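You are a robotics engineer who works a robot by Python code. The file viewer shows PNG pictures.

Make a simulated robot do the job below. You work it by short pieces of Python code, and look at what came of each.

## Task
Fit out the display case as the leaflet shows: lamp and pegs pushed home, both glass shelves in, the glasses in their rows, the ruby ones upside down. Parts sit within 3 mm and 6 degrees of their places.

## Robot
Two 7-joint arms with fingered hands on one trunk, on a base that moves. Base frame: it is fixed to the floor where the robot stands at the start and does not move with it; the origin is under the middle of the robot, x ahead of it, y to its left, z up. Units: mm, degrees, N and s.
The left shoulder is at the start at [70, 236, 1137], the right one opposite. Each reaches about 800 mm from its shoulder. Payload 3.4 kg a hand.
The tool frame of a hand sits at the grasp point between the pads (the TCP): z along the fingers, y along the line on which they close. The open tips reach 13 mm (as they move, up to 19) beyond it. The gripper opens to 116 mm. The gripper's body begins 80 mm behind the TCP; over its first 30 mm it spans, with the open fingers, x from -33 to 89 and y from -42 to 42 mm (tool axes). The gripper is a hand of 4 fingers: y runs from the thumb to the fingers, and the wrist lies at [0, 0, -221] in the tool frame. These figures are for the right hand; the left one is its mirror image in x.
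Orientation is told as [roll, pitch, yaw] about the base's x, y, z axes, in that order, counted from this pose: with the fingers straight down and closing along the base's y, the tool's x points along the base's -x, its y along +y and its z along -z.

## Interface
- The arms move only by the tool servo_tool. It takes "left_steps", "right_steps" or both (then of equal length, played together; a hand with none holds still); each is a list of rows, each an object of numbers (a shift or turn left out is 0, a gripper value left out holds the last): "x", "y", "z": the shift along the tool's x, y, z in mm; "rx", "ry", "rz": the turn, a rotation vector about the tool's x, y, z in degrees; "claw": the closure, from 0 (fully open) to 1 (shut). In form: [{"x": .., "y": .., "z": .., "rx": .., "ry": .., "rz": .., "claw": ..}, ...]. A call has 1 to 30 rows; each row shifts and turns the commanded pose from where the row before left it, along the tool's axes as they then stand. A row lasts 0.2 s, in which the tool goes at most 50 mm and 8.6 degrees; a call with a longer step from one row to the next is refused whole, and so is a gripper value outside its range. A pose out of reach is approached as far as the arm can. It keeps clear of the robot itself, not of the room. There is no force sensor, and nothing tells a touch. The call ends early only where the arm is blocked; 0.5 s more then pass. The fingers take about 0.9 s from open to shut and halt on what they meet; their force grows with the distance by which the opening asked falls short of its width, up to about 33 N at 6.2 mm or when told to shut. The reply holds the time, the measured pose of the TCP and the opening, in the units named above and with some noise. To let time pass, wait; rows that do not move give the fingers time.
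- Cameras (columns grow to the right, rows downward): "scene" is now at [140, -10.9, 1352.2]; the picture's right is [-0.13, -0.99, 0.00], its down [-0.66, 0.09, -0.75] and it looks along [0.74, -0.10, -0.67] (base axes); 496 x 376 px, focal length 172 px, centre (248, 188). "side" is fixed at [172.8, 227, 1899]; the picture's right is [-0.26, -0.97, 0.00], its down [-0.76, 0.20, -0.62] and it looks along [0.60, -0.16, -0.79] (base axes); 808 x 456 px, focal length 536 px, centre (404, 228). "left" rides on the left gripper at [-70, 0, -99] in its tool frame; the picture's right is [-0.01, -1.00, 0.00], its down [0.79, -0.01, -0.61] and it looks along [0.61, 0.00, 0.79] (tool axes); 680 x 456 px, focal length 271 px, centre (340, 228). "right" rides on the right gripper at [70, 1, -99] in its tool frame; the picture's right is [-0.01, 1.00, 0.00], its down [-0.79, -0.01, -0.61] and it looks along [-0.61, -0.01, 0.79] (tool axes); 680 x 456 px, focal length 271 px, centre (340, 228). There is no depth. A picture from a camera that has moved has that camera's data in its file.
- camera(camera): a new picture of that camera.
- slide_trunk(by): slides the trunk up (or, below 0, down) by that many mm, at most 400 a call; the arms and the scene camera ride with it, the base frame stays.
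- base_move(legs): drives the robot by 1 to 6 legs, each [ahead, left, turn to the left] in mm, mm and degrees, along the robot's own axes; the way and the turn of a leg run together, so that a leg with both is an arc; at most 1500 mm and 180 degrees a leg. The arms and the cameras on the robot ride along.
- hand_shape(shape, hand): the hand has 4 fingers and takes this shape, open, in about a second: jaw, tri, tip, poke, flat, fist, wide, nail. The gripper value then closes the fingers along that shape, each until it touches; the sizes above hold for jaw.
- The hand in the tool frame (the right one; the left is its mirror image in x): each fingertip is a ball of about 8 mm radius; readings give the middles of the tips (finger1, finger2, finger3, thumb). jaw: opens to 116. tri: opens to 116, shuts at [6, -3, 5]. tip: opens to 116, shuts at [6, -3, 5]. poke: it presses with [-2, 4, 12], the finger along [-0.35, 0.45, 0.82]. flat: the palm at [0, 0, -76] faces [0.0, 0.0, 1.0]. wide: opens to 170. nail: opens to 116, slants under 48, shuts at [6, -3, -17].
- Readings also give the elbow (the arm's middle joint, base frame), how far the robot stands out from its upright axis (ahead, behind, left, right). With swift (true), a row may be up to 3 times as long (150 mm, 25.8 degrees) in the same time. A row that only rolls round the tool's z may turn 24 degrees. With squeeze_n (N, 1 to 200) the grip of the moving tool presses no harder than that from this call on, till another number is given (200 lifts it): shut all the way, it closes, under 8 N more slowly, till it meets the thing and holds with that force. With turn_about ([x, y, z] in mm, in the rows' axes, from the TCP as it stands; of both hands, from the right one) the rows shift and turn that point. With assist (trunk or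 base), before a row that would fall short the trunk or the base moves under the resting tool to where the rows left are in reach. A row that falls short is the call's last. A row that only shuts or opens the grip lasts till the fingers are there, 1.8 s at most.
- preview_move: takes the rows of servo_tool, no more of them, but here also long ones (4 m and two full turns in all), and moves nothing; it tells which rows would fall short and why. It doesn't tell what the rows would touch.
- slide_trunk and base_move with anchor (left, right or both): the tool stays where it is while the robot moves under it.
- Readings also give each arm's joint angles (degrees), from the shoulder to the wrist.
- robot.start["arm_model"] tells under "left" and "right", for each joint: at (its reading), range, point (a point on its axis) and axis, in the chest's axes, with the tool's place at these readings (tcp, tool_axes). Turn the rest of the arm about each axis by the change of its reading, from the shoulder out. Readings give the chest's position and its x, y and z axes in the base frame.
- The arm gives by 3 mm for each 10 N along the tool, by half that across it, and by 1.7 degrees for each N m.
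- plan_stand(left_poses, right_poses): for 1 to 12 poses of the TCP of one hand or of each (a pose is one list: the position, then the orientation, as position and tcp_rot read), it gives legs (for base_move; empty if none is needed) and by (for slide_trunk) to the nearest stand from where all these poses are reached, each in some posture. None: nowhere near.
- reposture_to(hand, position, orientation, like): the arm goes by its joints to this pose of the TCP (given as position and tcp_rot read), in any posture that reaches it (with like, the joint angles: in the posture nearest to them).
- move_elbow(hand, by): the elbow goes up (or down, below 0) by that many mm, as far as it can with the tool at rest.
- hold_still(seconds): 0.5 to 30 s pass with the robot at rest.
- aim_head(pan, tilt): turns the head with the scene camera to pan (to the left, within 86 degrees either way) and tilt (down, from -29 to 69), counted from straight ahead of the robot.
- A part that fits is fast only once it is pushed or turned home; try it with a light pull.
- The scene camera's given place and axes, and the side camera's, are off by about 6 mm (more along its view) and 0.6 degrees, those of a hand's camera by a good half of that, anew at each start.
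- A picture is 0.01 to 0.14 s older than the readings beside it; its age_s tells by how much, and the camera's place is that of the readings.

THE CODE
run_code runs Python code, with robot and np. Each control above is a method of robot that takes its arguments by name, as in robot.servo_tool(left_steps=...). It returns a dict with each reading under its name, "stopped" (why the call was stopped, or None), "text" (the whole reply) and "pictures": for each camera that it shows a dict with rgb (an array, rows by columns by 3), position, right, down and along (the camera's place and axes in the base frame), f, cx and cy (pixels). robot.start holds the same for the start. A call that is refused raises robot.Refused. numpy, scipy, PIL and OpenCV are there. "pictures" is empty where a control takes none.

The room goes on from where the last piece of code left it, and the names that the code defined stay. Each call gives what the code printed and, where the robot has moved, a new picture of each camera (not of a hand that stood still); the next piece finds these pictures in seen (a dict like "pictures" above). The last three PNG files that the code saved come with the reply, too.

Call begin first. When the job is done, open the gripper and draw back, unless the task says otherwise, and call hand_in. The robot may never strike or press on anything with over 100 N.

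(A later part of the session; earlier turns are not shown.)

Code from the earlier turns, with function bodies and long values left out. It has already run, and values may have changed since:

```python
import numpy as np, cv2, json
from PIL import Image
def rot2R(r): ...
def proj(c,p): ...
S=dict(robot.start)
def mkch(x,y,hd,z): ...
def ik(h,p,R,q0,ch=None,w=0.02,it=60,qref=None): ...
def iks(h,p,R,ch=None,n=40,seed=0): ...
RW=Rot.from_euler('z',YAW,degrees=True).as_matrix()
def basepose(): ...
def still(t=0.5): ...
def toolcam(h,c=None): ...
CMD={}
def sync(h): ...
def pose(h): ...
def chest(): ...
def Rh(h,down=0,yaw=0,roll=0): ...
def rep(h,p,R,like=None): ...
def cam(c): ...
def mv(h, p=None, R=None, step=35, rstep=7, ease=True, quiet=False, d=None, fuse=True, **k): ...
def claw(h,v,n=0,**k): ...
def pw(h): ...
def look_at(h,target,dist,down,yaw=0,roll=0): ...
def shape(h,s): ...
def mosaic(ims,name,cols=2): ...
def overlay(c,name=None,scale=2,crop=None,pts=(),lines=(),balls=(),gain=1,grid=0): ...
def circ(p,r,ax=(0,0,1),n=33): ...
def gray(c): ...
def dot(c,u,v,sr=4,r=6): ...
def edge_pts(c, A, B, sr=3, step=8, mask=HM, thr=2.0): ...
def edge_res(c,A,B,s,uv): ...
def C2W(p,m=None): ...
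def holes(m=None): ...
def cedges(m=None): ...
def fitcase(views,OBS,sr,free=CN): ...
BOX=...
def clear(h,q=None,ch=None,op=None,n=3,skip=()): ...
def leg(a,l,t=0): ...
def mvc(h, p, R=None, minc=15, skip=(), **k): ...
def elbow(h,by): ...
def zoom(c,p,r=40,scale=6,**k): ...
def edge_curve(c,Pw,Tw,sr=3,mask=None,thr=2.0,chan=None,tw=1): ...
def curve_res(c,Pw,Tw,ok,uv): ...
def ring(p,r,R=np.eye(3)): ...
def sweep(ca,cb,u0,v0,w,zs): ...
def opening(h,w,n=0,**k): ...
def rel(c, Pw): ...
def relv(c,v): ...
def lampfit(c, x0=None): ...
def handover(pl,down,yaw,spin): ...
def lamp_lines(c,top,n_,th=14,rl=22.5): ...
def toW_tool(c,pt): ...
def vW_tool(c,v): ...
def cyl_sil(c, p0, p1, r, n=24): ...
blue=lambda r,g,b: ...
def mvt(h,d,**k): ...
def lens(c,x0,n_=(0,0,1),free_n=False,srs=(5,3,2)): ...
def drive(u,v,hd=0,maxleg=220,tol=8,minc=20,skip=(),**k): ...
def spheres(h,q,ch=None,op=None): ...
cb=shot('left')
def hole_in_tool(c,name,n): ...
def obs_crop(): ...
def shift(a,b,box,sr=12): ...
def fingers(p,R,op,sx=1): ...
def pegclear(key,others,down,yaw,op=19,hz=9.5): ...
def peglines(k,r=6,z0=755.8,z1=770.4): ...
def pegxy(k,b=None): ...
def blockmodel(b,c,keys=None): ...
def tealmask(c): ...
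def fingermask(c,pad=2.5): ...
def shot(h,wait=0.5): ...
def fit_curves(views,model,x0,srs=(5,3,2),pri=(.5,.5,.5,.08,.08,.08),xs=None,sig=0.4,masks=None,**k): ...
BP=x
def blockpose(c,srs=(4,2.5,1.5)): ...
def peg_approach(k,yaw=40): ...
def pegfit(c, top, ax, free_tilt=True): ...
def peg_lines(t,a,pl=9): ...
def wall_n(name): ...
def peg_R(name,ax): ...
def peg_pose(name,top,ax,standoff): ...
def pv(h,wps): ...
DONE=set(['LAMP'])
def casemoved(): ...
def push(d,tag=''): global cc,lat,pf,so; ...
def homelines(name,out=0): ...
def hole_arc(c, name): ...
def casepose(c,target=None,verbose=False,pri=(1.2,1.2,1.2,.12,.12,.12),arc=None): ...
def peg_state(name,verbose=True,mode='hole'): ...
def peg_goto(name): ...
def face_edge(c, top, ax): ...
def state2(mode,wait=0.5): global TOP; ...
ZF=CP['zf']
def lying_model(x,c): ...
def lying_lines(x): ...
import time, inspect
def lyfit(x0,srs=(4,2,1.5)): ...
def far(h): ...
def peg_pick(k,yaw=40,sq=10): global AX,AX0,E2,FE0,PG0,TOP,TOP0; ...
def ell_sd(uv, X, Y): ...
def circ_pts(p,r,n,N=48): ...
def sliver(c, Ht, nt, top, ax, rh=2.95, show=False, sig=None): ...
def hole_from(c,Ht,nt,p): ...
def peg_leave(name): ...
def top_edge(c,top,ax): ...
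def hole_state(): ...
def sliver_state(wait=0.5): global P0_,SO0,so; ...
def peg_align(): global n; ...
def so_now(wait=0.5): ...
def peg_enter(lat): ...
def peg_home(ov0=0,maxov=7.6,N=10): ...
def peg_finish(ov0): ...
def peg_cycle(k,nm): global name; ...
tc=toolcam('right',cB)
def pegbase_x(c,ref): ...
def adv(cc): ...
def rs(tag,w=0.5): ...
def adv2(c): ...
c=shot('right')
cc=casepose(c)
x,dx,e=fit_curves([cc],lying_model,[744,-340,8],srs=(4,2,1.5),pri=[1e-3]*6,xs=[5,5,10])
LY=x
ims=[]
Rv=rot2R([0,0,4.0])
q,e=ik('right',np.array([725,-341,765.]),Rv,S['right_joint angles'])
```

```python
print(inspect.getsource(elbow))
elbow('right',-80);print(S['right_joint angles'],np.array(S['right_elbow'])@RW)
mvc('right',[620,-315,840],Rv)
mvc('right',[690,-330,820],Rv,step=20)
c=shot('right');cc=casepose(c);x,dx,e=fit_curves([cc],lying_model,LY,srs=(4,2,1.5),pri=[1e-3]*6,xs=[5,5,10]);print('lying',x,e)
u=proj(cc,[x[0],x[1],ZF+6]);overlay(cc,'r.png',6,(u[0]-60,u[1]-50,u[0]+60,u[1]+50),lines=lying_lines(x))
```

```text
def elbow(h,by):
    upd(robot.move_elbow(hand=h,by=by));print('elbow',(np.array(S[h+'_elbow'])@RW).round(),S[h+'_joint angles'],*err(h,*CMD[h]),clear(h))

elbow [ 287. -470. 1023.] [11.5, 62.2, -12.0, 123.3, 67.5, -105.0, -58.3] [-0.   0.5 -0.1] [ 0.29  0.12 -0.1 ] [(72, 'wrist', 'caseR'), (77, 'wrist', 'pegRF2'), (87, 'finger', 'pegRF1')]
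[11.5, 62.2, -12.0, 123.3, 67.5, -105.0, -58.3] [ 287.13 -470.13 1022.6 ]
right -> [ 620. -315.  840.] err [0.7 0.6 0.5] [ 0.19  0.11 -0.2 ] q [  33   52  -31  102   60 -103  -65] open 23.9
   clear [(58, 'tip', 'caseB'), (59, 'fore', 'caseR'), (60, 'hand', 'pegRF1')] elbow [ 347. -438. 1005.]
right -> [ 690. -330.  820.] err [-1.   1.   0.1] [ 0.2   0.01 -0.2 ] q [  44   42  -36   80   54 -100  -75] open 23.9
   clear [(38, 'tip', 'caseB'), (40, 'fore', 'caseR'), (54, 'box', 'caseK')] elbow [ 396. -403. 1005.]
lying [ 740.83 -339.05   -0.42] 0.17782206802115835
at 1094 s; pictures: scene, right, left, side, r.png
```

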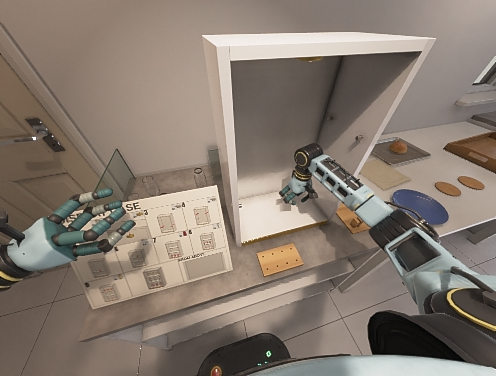

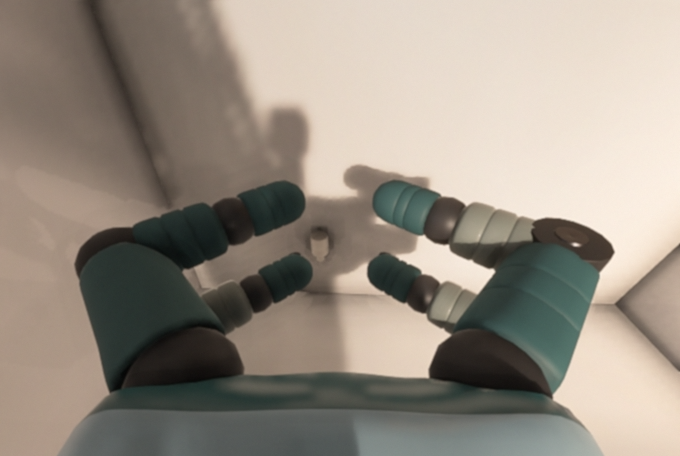

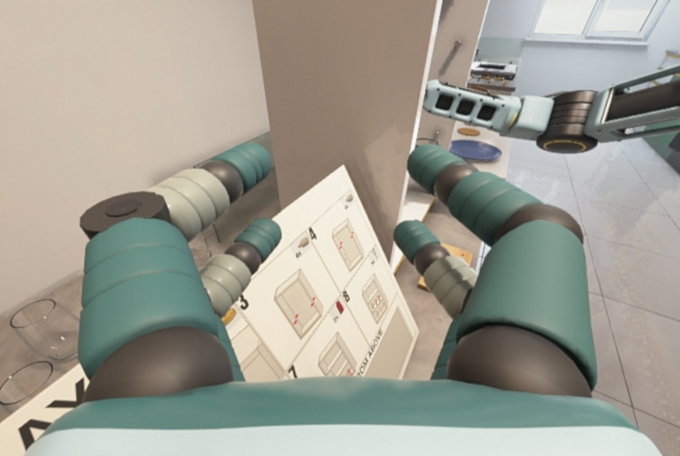

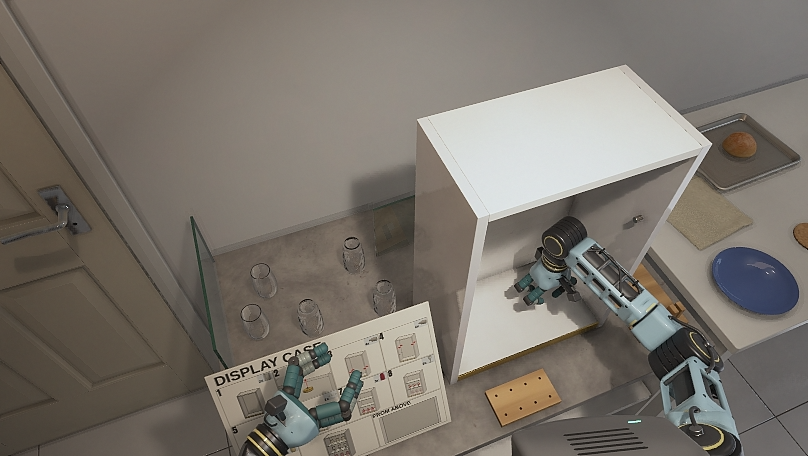

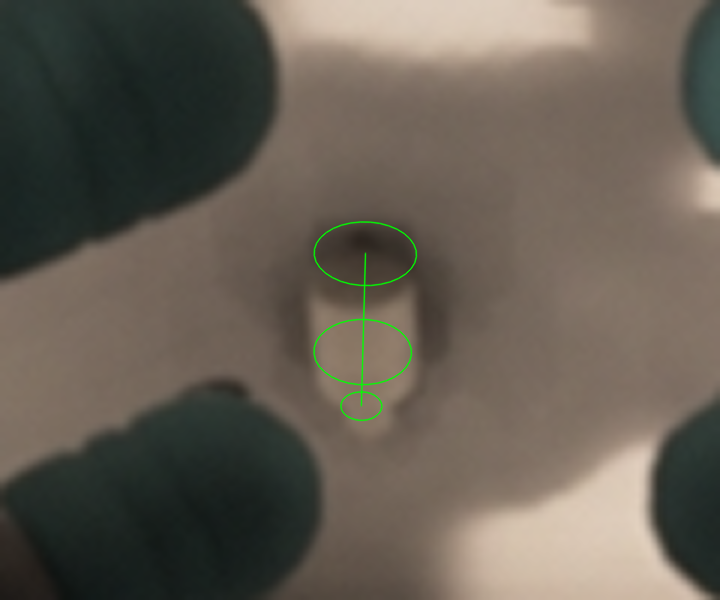

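```python
a_=np.array([np.cos(np.radians(LY[2])),np.sin(np.radians(LY[2])),0]);pc=np.array([LY[0],LY[1],ZF+5.85])-a_*1.0
tgt=pc-Rv@np.array([-19,0.2,0]);tgt[2]=790
mvc('right',tgt,Rv,minc=5,step=12,skip=('table',))
mv('right',d=[0,0,-16],step=5)
c=shot('right');cc=casepose(c,verbose=True);u=proj(cc,pc);tips=[toW_tool(cc,np.array(t)) for t in S['right_fingertips']]
a=overlay(cc,None,6,(u[0]-60,u[1]-50,u[0]+60,u[1]+50),lines=lying_lines(LY),balls=[(t,8) for t in tips],gain=2);b=overlay(cc,None,6,(u[0]-60,u[1]-50,u[0]+60,u[1]+50),gain=2)
Image.fromarray(np.hstack([a,b])).save('r.png');print(rel(cc,pc),relv(cc,a_),tips)
```

```text
right -> [ 724.86 -341.88  790.  ] err [ 0.5 -0.   1.3] [ 0.19  0.11 -0.2 ] q [ 49  35 -39  63  51 -94 -83] open 23.9
   clear [(9, 'tip', 'caseB'), (17, 'wrist', 'caseK'), (37, 'fore', 'caseR')] elbow [ 421. -377. 1011.]
right -> [ 724.86 -341.88  774.  ] err [1.  1.6 1.2] [ 0.2   0.01 -0.2 ] q [ 49  34 -40  61  50 -92 -84] open 23.9
  casepose [-0.51 -1.6  -0.01  0.04 -0.02 -0.02] {} 
[-19.03  -1.22  -2.22] [-1.  0.  0.] [array([ 704.31, -321.35,  790.84]), array([ 742.56, -319.29,  790.55]), array([ 744.91, -358.92,  790.81]), array([ 706.71, -361.59,  792.1 ])]
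at 1098 s; pictures: scene, right, side, r.png
```

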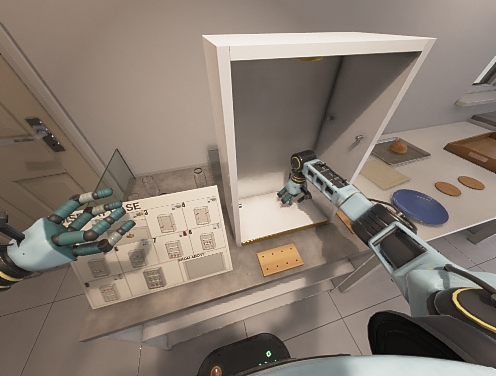

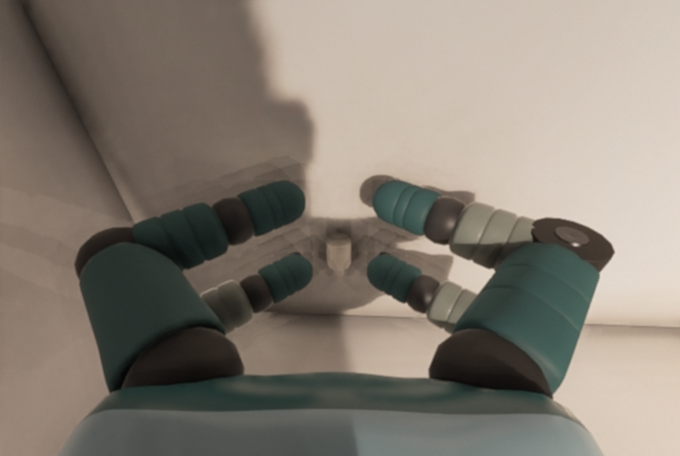

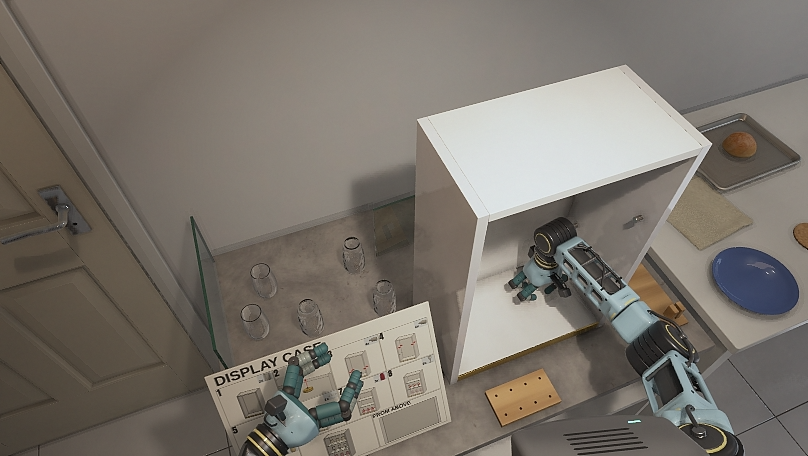

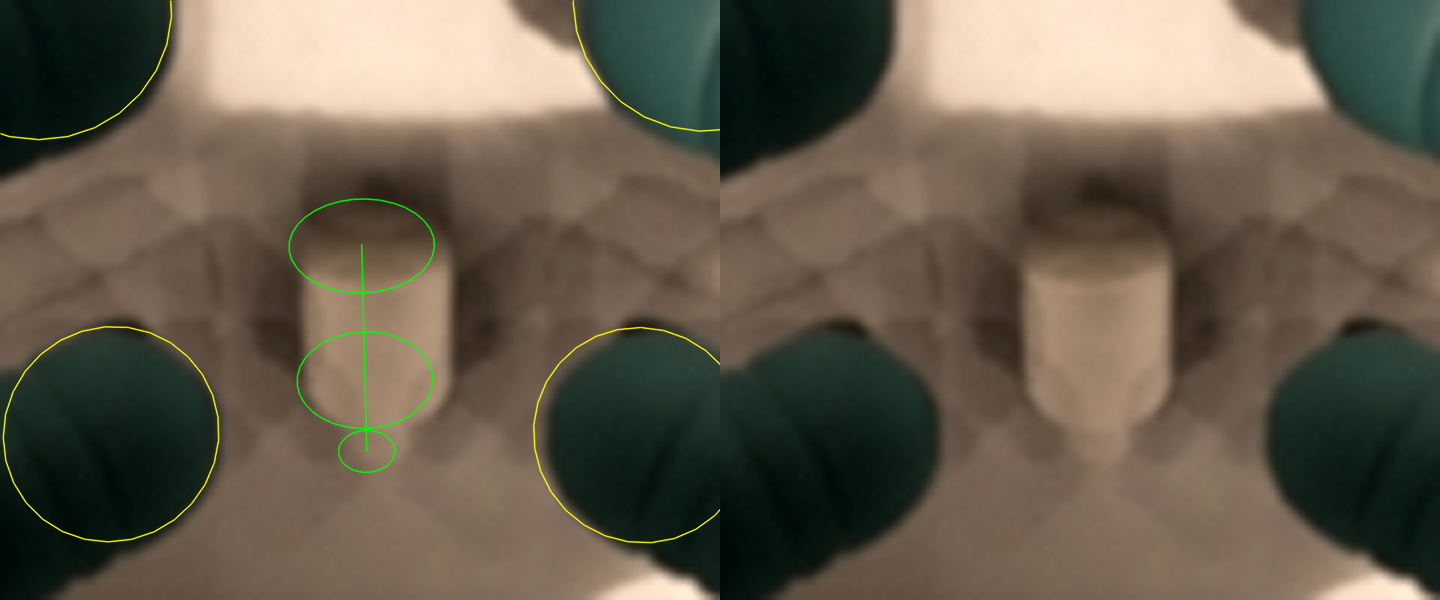

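```python
def sh_(tag):
    c=shot('right');E=edge_pts(c,*cedges()[6],6,mask=fingermask(c));s=shift(refF,c,(560,305,670,345),14)
    print(tag,'cmd z %.1f'%CMD['right'][0][2],'z %.1f'%pose('right')[0][2],'edge shift',s,'tips z',[t[2] for t in S['right_fingertips']]);return c
refF=c;ims=[]
mv('right',d=[0,0,-8],step=3,quiet=True);c1=sh_('a')
for i in range(4):
    mv('right',d=[0,0,-1.3],step=0.7,quiet=True,ease=False);c1=sh_(i);ims.append(overlay(c1,None,5,(295,225,385,305),gain=2))
Image.fromarray(np.hstack(ims)).save('r.png')
```

```text
a cmd z 766.0 z 767.1 edge shift (array([-3.5, 10. ]), 1.0) tips z [-16.7, -16.4, -16.7, -18.0]
0 cmd z 764.7 z 764.9 edge shift (array([-4.  , 11.75]), 1.0) tips z [-16.7, -16.4, -16.7, -18.0]
1 cmd z 763.4 z 764.5 edge shift (array([-4.75, 14.  ]), 1.0) tips z [-16.7, -16.4, -16.7, -18.0]
2 cmd z 762.1 z 762.3 edge shift (array([-5., 14.]), 0.99) tips z [-16.7, -16.4, -16.7, -18.0]
3 cmd z 760.8 z 762.8 edge shift (array([-5., 14.]), 0.97) tips z [-16.7, -16.4, -16.7, -18.0]
at 1104 s; pictures: scene, right, side, r.png
```

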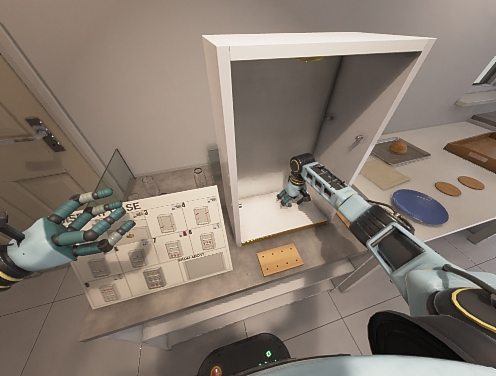

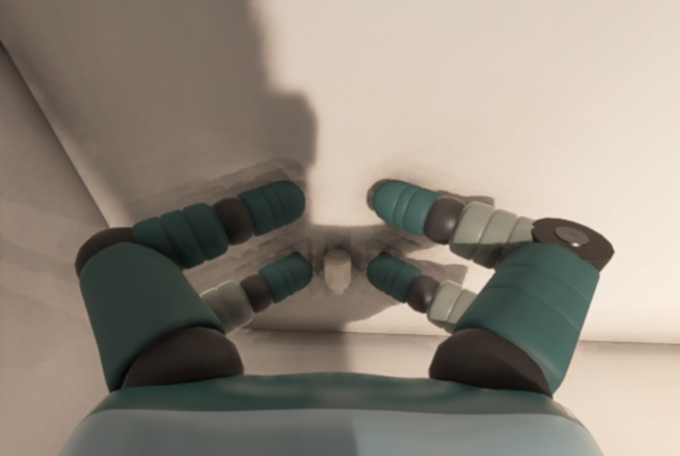

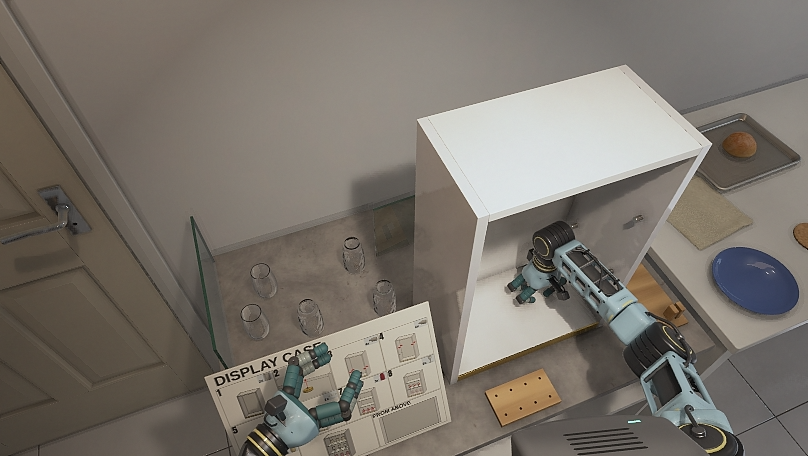

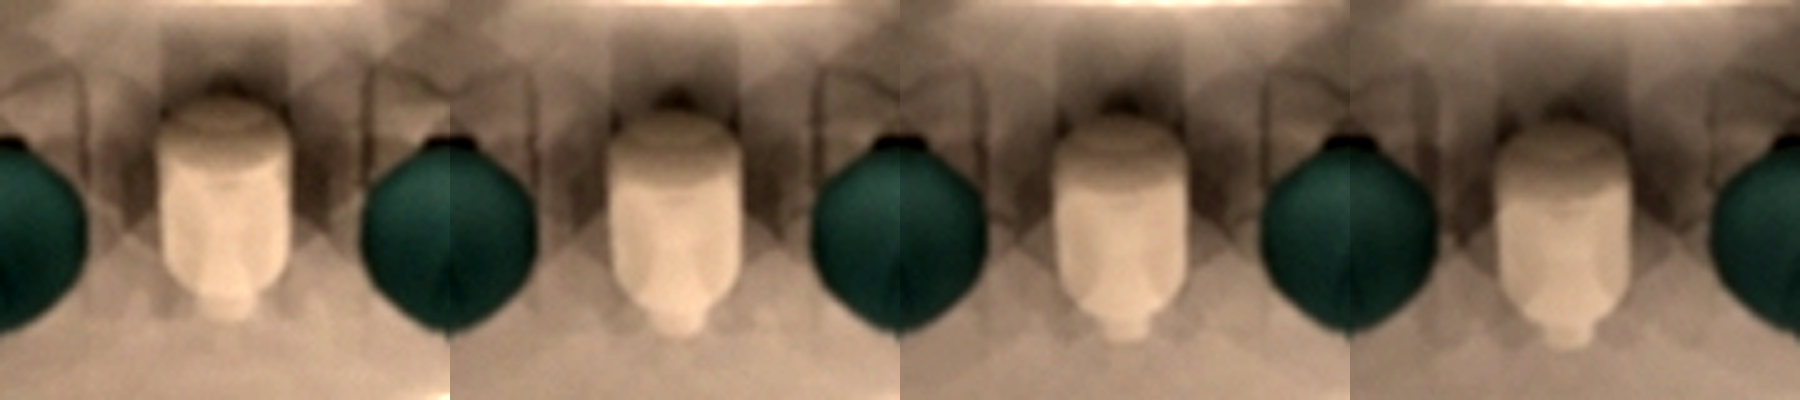

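```python
print(shift(refF,c1,(560,305,670,345),22))
mv('right',d=[0,0,-0.7],quiet=True);c1=shot('right');print(shift(refF,c1,(560,305,670,345),22),pose('right')[0])
claw('right',1,squeeze_n=5);c2=shot('right');print(S['right_fingertips'])
Image.fromarray(np.hstack([overlay(k,None,7,(295,225,385,305),gain=2) for k in(c1,c2)])).save('r.png')
```

```text
(array([-5.75, 16.5 ]), 1.0)
(array([-5.5 , 16.75]), 1.0) [ 726.23 -341.31  762.6 ]
right opening 0.8 [[18.9, 6.5, -17.2], [-18.7, 10.8, -17.4], [-19.0, -11.5, -18.3], [19.1, -6.1, -18.4]]
[[18.9, 6.5, -17.2], [-18.7, 10.8, -17.4], [-19.3, -12.1, -16.4], [19.1, -6.1, -18.4]]
at 1107 s; pictures: scene, right, left, side, r.png
```

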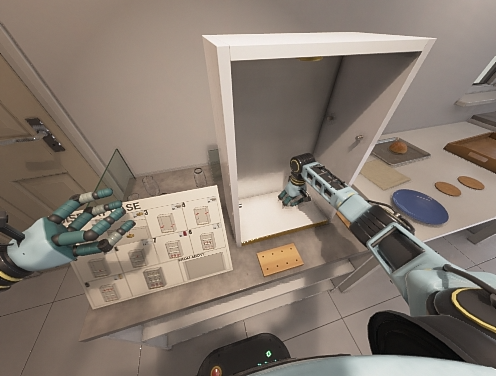

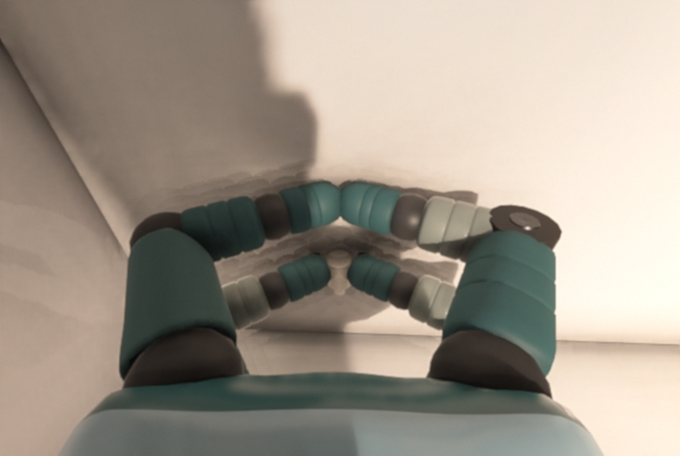

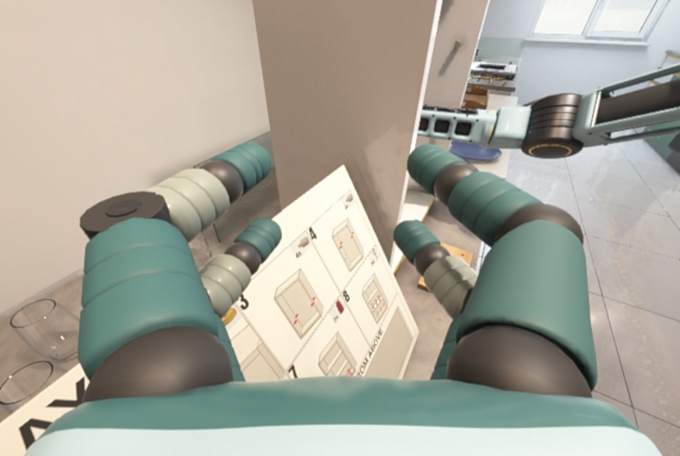

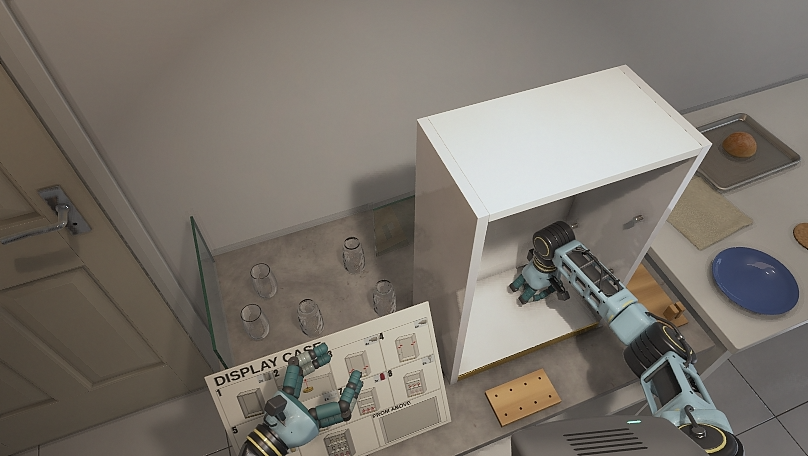

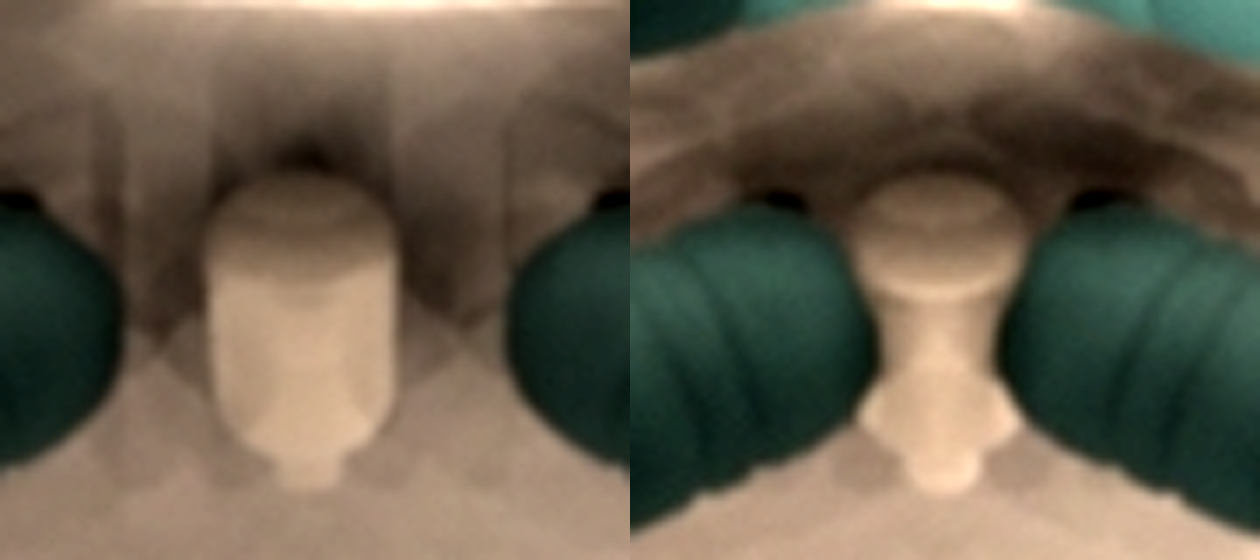

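```python
mv('right',d=[0,0,10],step=8,quiet=True,ease=False)
c3=shot('right');c4=shot('right',3);print(S['right_fingertips'],shift(c3,c4,(328,250,350,296),4),shift(c2,c3,(328,250,350,296),6))
TOPn=np.array([-12.6,0.1,-14.3]);AXn=np.array([-1.,0,0])
Image.fromarray(np.hstack([overlay(k,None,6,(295,225,385,305),gain=2) for k in(c3,c4)]+[overlay(toolcam('right',c4),None,6,(295,225,385,305),gain=2,lines=peg_lines(TOPn,AXn))])).save('r.png')
```

```text
[[18.9, 6.5, -17.2], [-18.7, 10.8, -17.4], [-19.3, -12.1, -16.4], [19.1, -6.1, -18.4]] (array([0., 0.]), 1.0) (array([-0.25, -5.75]), 0.35)
at 1111 s; pictures: scene, right, left, side, r.png
```

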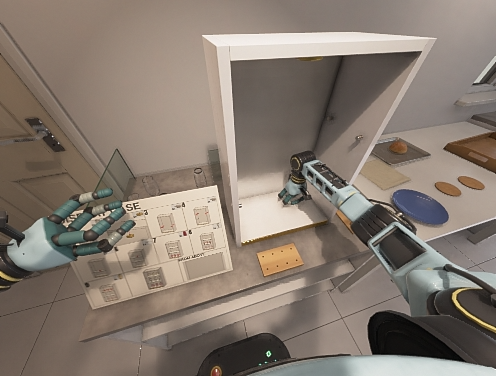

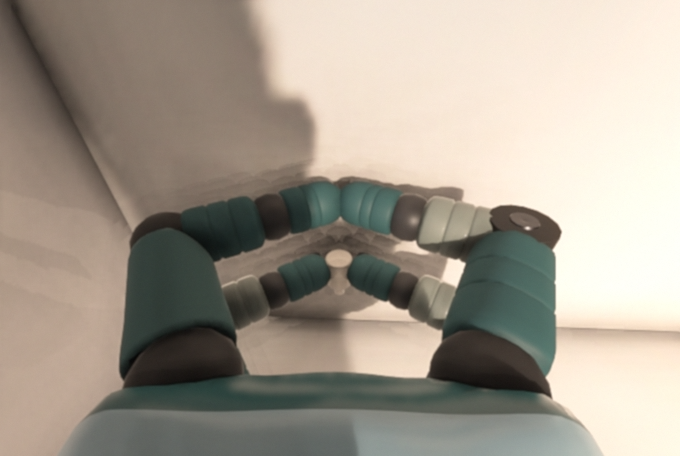

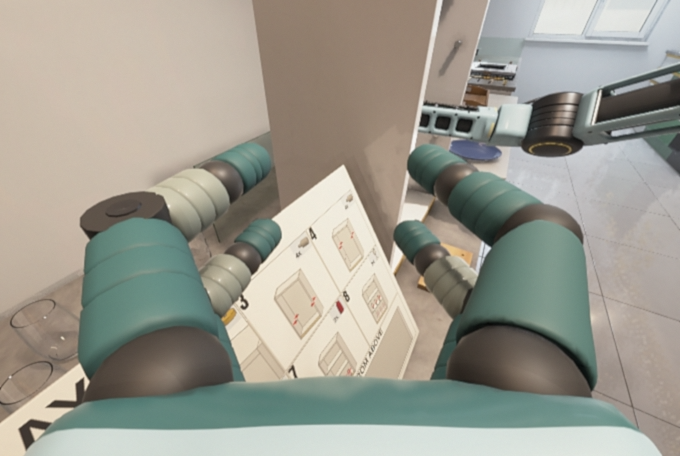

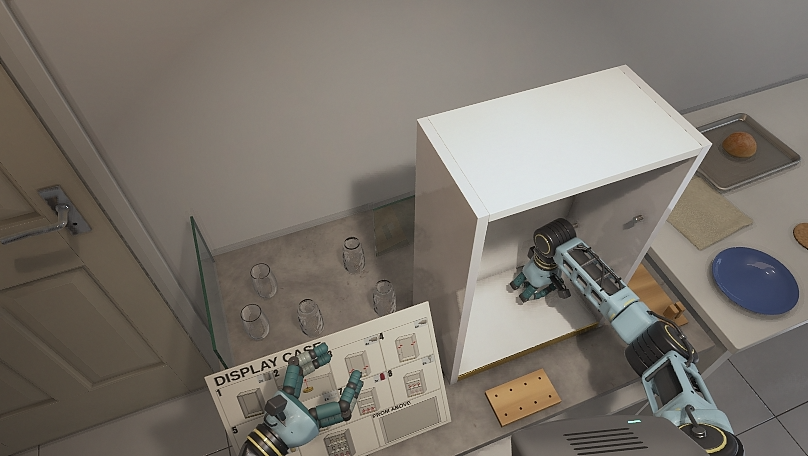

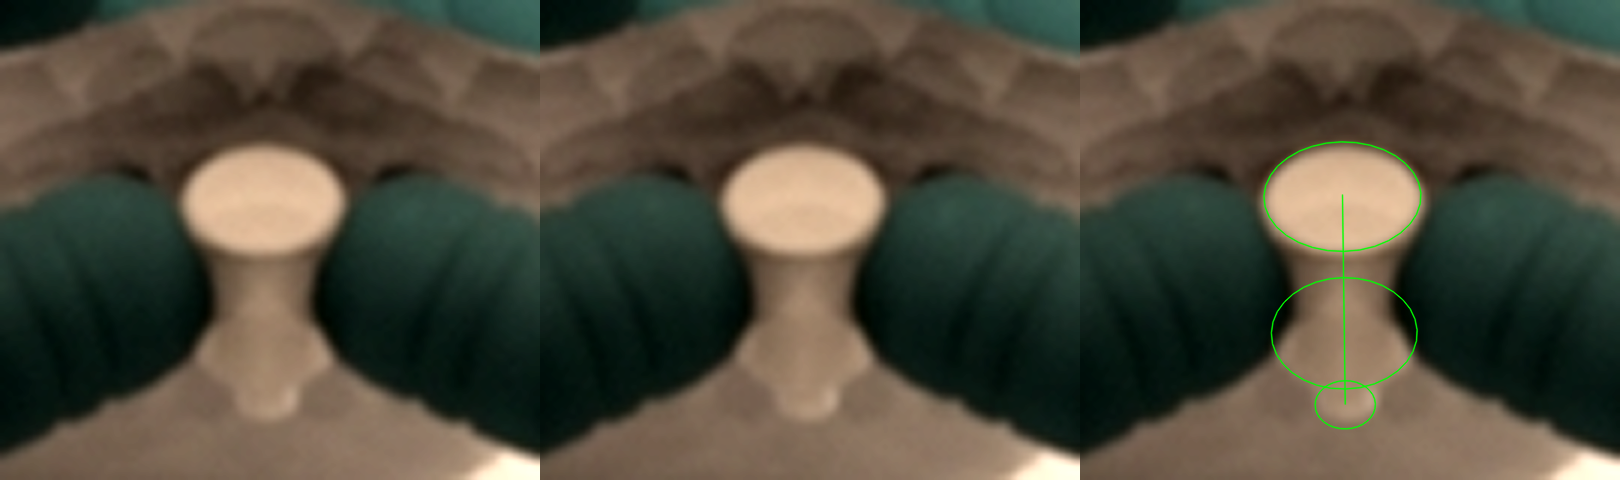

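```python
def chk(tag):
    c=shot('right');tc=toolcam('right',c);print(tag,S['t'],S['right_fingertips'][1],S['right_fingertips'][2]);return overlay(tc,None,4,(295,225,385,305),gain=2,lines=peg_lines(TOPn,AXn))
TOPn=np.array([-12.6,0.1,-14.6]);ims=[]
mv('right',d=[-8,4,25],step=8,quiet=True)
mvc('right',[630,-315,815],Rv,quiet=True,step=25)
mvc('right',[545,-300,815],Rv,quiet=True,step=25);ims.append(chk('out'))
drive(36,-93,0,anchor='right')
mvc('right',[530,-300,850],Rh('right',40,4,-180),quiet=True);ims.append(chk('pitched'))
for r_ in(-120,-60,0):
    mvc('right',[530,-290,850],Rh('right',30,4,r_),rstep=8,ease=False,quiet=True)
ims.append(chk('rolled'));print(S['right_joint angles'],[pegxy((0,j)) for j in range(4)],BP)
Image.fromarray(np.hstack(ims)).save('r.png')
```

```text
Traceback (most recent call last):
  File "code135", line 5, in <module>
    mvc('right',[630,-315,815],Rv,quiet=True,step=25)
    ~~~^^^^^^^^^^^^^^^^^^^^^^^^^^^^^^^^^^^^^^^^^^^^^^
  File "code39", line 10, in mvc
    if worst[0]<minc: raise Short('too close %s'%(worst,))
                      ^^^^^^^^^^^^^^^^^^^^^^^^^^^^^^^^^^^^
Short: too close (14, 'tip', 'caseB')
at 1113 s; pictures: scene, right, side
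```

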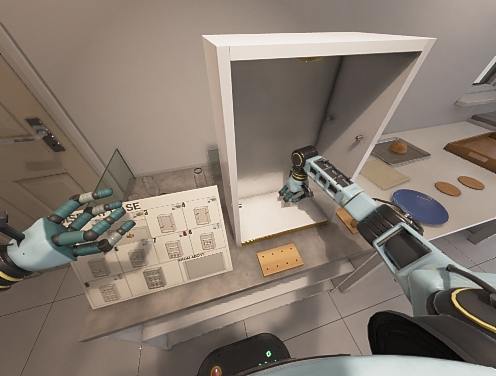

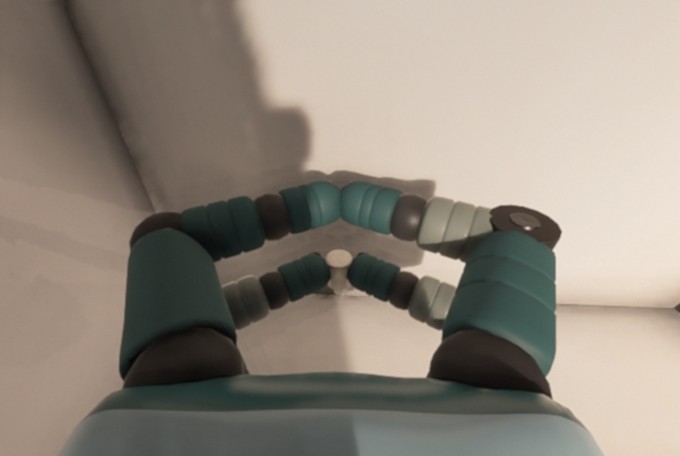

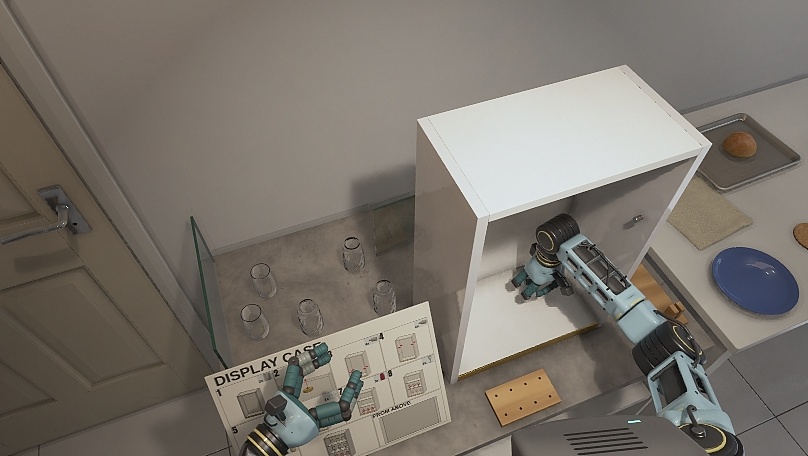

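```python
mvc('right',[630,-315,815],Rv,quiet=True,step=25,minc=10)
mvc('right',[545,-300,815],Rv,quiet=True,step=25);ims.append(chk('out'))
drive(36,-93,0,anchor='right')
mvc('right',[530,-300,850],Rh('right',40,4,-180),quiet=True);ims.append(chk('pitched'))
for r_ in(-120,-60,0):
    mvc('right',[530,-290,850],Rh('right',30,4,r_),rstep=8,ease=False,quiet=True)
ims.append(chk('rolled'));print(S['right_joint angles'],[pegxy((0,j)) for j in range(4)],BP)
Image.fromarray(np.hstack(ims)).save('r.png')
```

```text
out 1116.9 [-18.7, 10.8, -17.4] [-19.3, -12.1, -16.4]
base [ 32.2 -94.4   0.3] legs 2 t 1121.7 clear (999,)
pitched 1124.8 [-18.7, 10.8, -17.4] [-19.2, -10.7, -17.7]
rolled 1131.5 [-18.7, 10.8, -17.4] [-19.2, -10.7, -17.7]
[-19.1, -10.0, -1.3, 129.8, 0.0, -51.1, 78.5] [array([ 489.9 , -141.78,  754.19]), array([ 490.13, -177.73,  754.19]), array([ 490.36, -213.68,  754.19]), array([ 490.58, -249.62,  754.19])] [ 512.21 -195.56    0.36  754.19   40.07   71.91   21.96   35.95    5.72   14.94]
at 1132 s; pictures: scene, right, left, side, r.png
```

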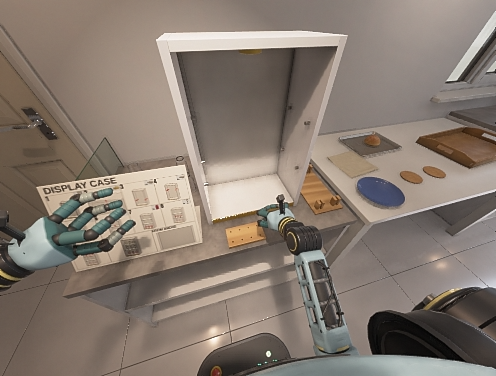

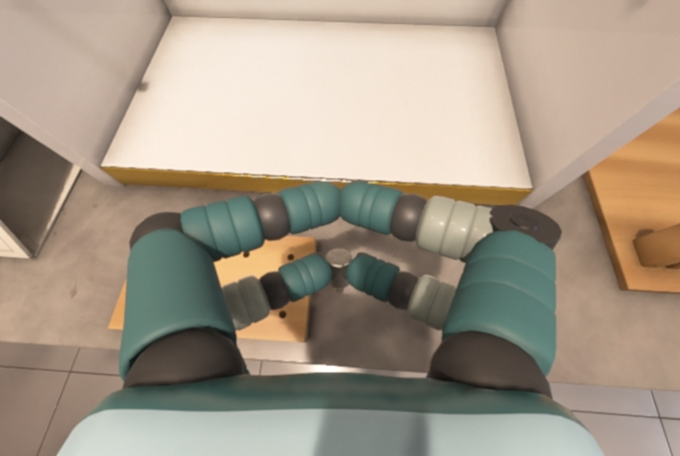

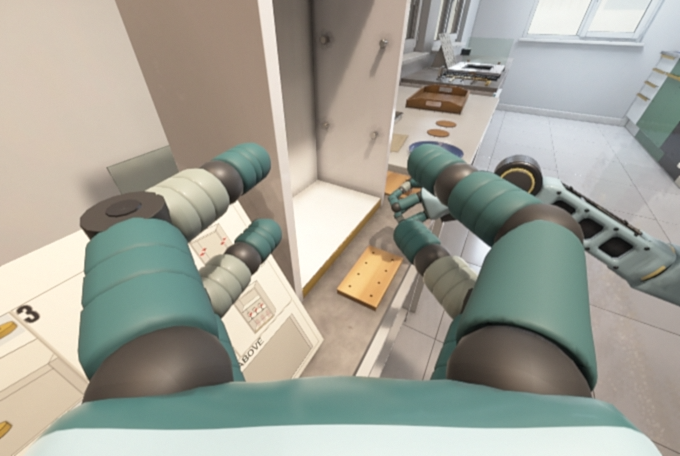

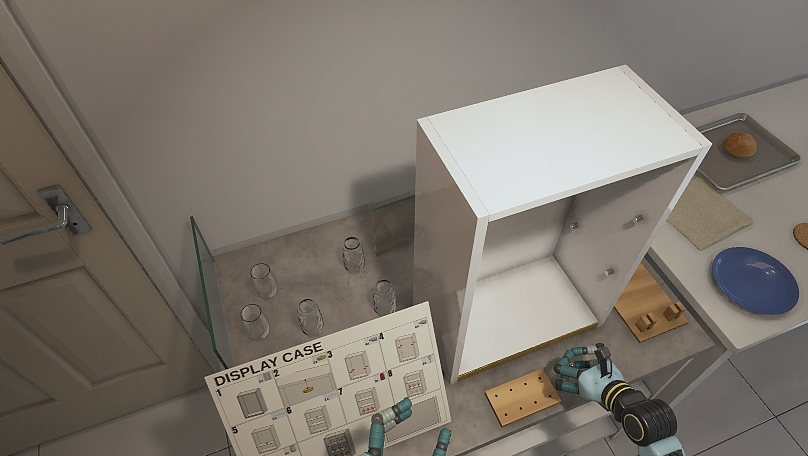

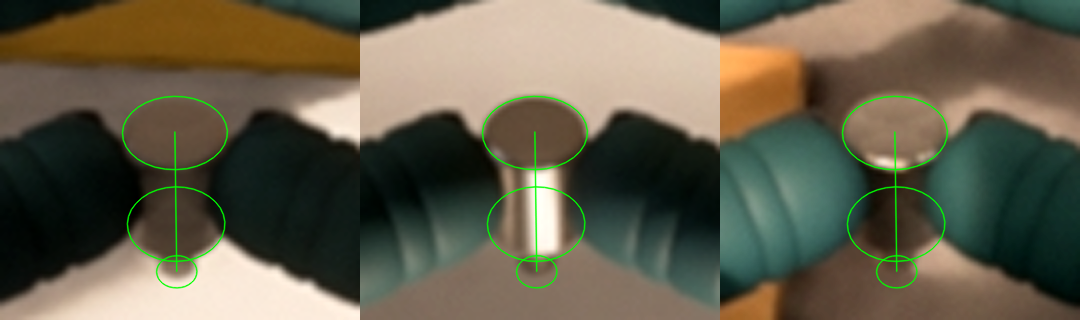

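```python
Hb=pegxy((0,3));Rb=Rh('right',5,0.4)
tipn=TOPn+np.array([-1,0,0.08])*24
mvc('right',Hb+[0,0,45]-Rb@tipn,Rb,quiet=True,minc=8)
mvc('right',Hb+[0,0,14]-Rb@tipn,Rb,minc=-5,step=10)
c=shot('right');cb,dx,e=blockpose(c);print(dx,e,rel(cb,Hb))
tc=toolcam('right',c)
Image.fromarray(np.hstack([overlay(cb,None,9,(305,235,375,335),gain=2,lines=[circ(Hb,2.95,[0,0,1])]),overlay(tc,None,9,(305,235,375,335),gain=2,lines=peg_lines(TOPn,np.array([-0.997,0,0.08])))])).save('r.png')
```

```text
Traceback (most recent call last):
  File "code137", line 4, in <module>
    mvc('right',Hb+[0,0,14]-Rb@tipn,Rb,minc=-5,step=10)
    ~~~^^^^^^^^^^^^^^^^^^^^^^^^^^^^^^^^^^^^^^^^^^^^^^^^
  File "code39", line 8, in mvc
    if e>3: raise Short('my model: out of reach at %.1f q %s'%(s,q.round()))
            ^^^^^^^^^^^^^^^^^^^^^^^^^^^^^^^^^^^^^^^^^^^^^^^^^^^^^^^^^^^^^^^^
Short: my model: out of reach at 0.4 q [-30.  -5. -11. 115. -90.  -8. 171.]
at 1134 s; pictures: scene, right, side
```

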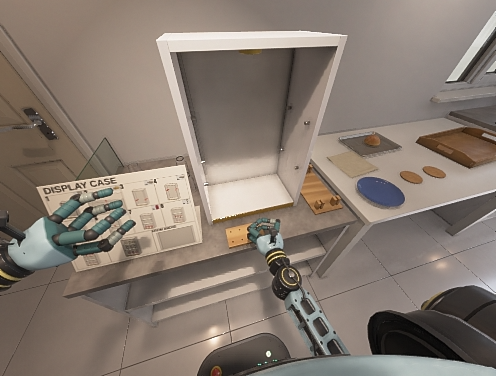

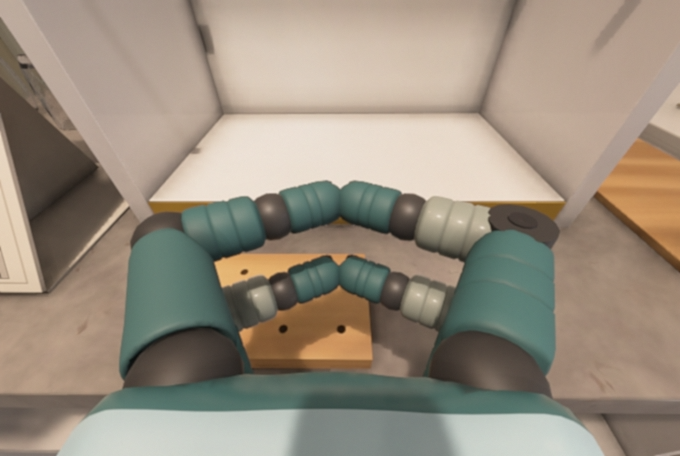

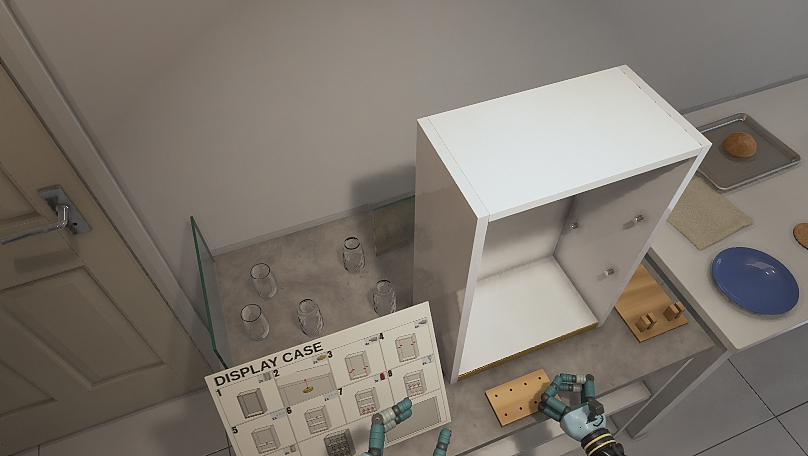

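```python
still(1.5);print(S['right_fingertips'],S['right_joint angles'])
cs=cam('side');overlay(cs,'s.png',4,(470,300,720,456),gain=2)
cl=shot('left',0);overlay(cl,'l.png',2)
ch_=shot('scene',0);overlay(ch_,'h.png',4,(150,180,400,376))
```

```text
[[19.3, 5.4, -18.1], [-19.2, 6.3, -18.5], [-18.9, -6.6, -19.2], [19.1, -6.1, -18.4]] [-30.7, -1.6, -13.2, 117.0, -85.0, -10.9, 167.8]
at 1138 s; pictures: scene, left, side, s.png, l.png, h.png
```

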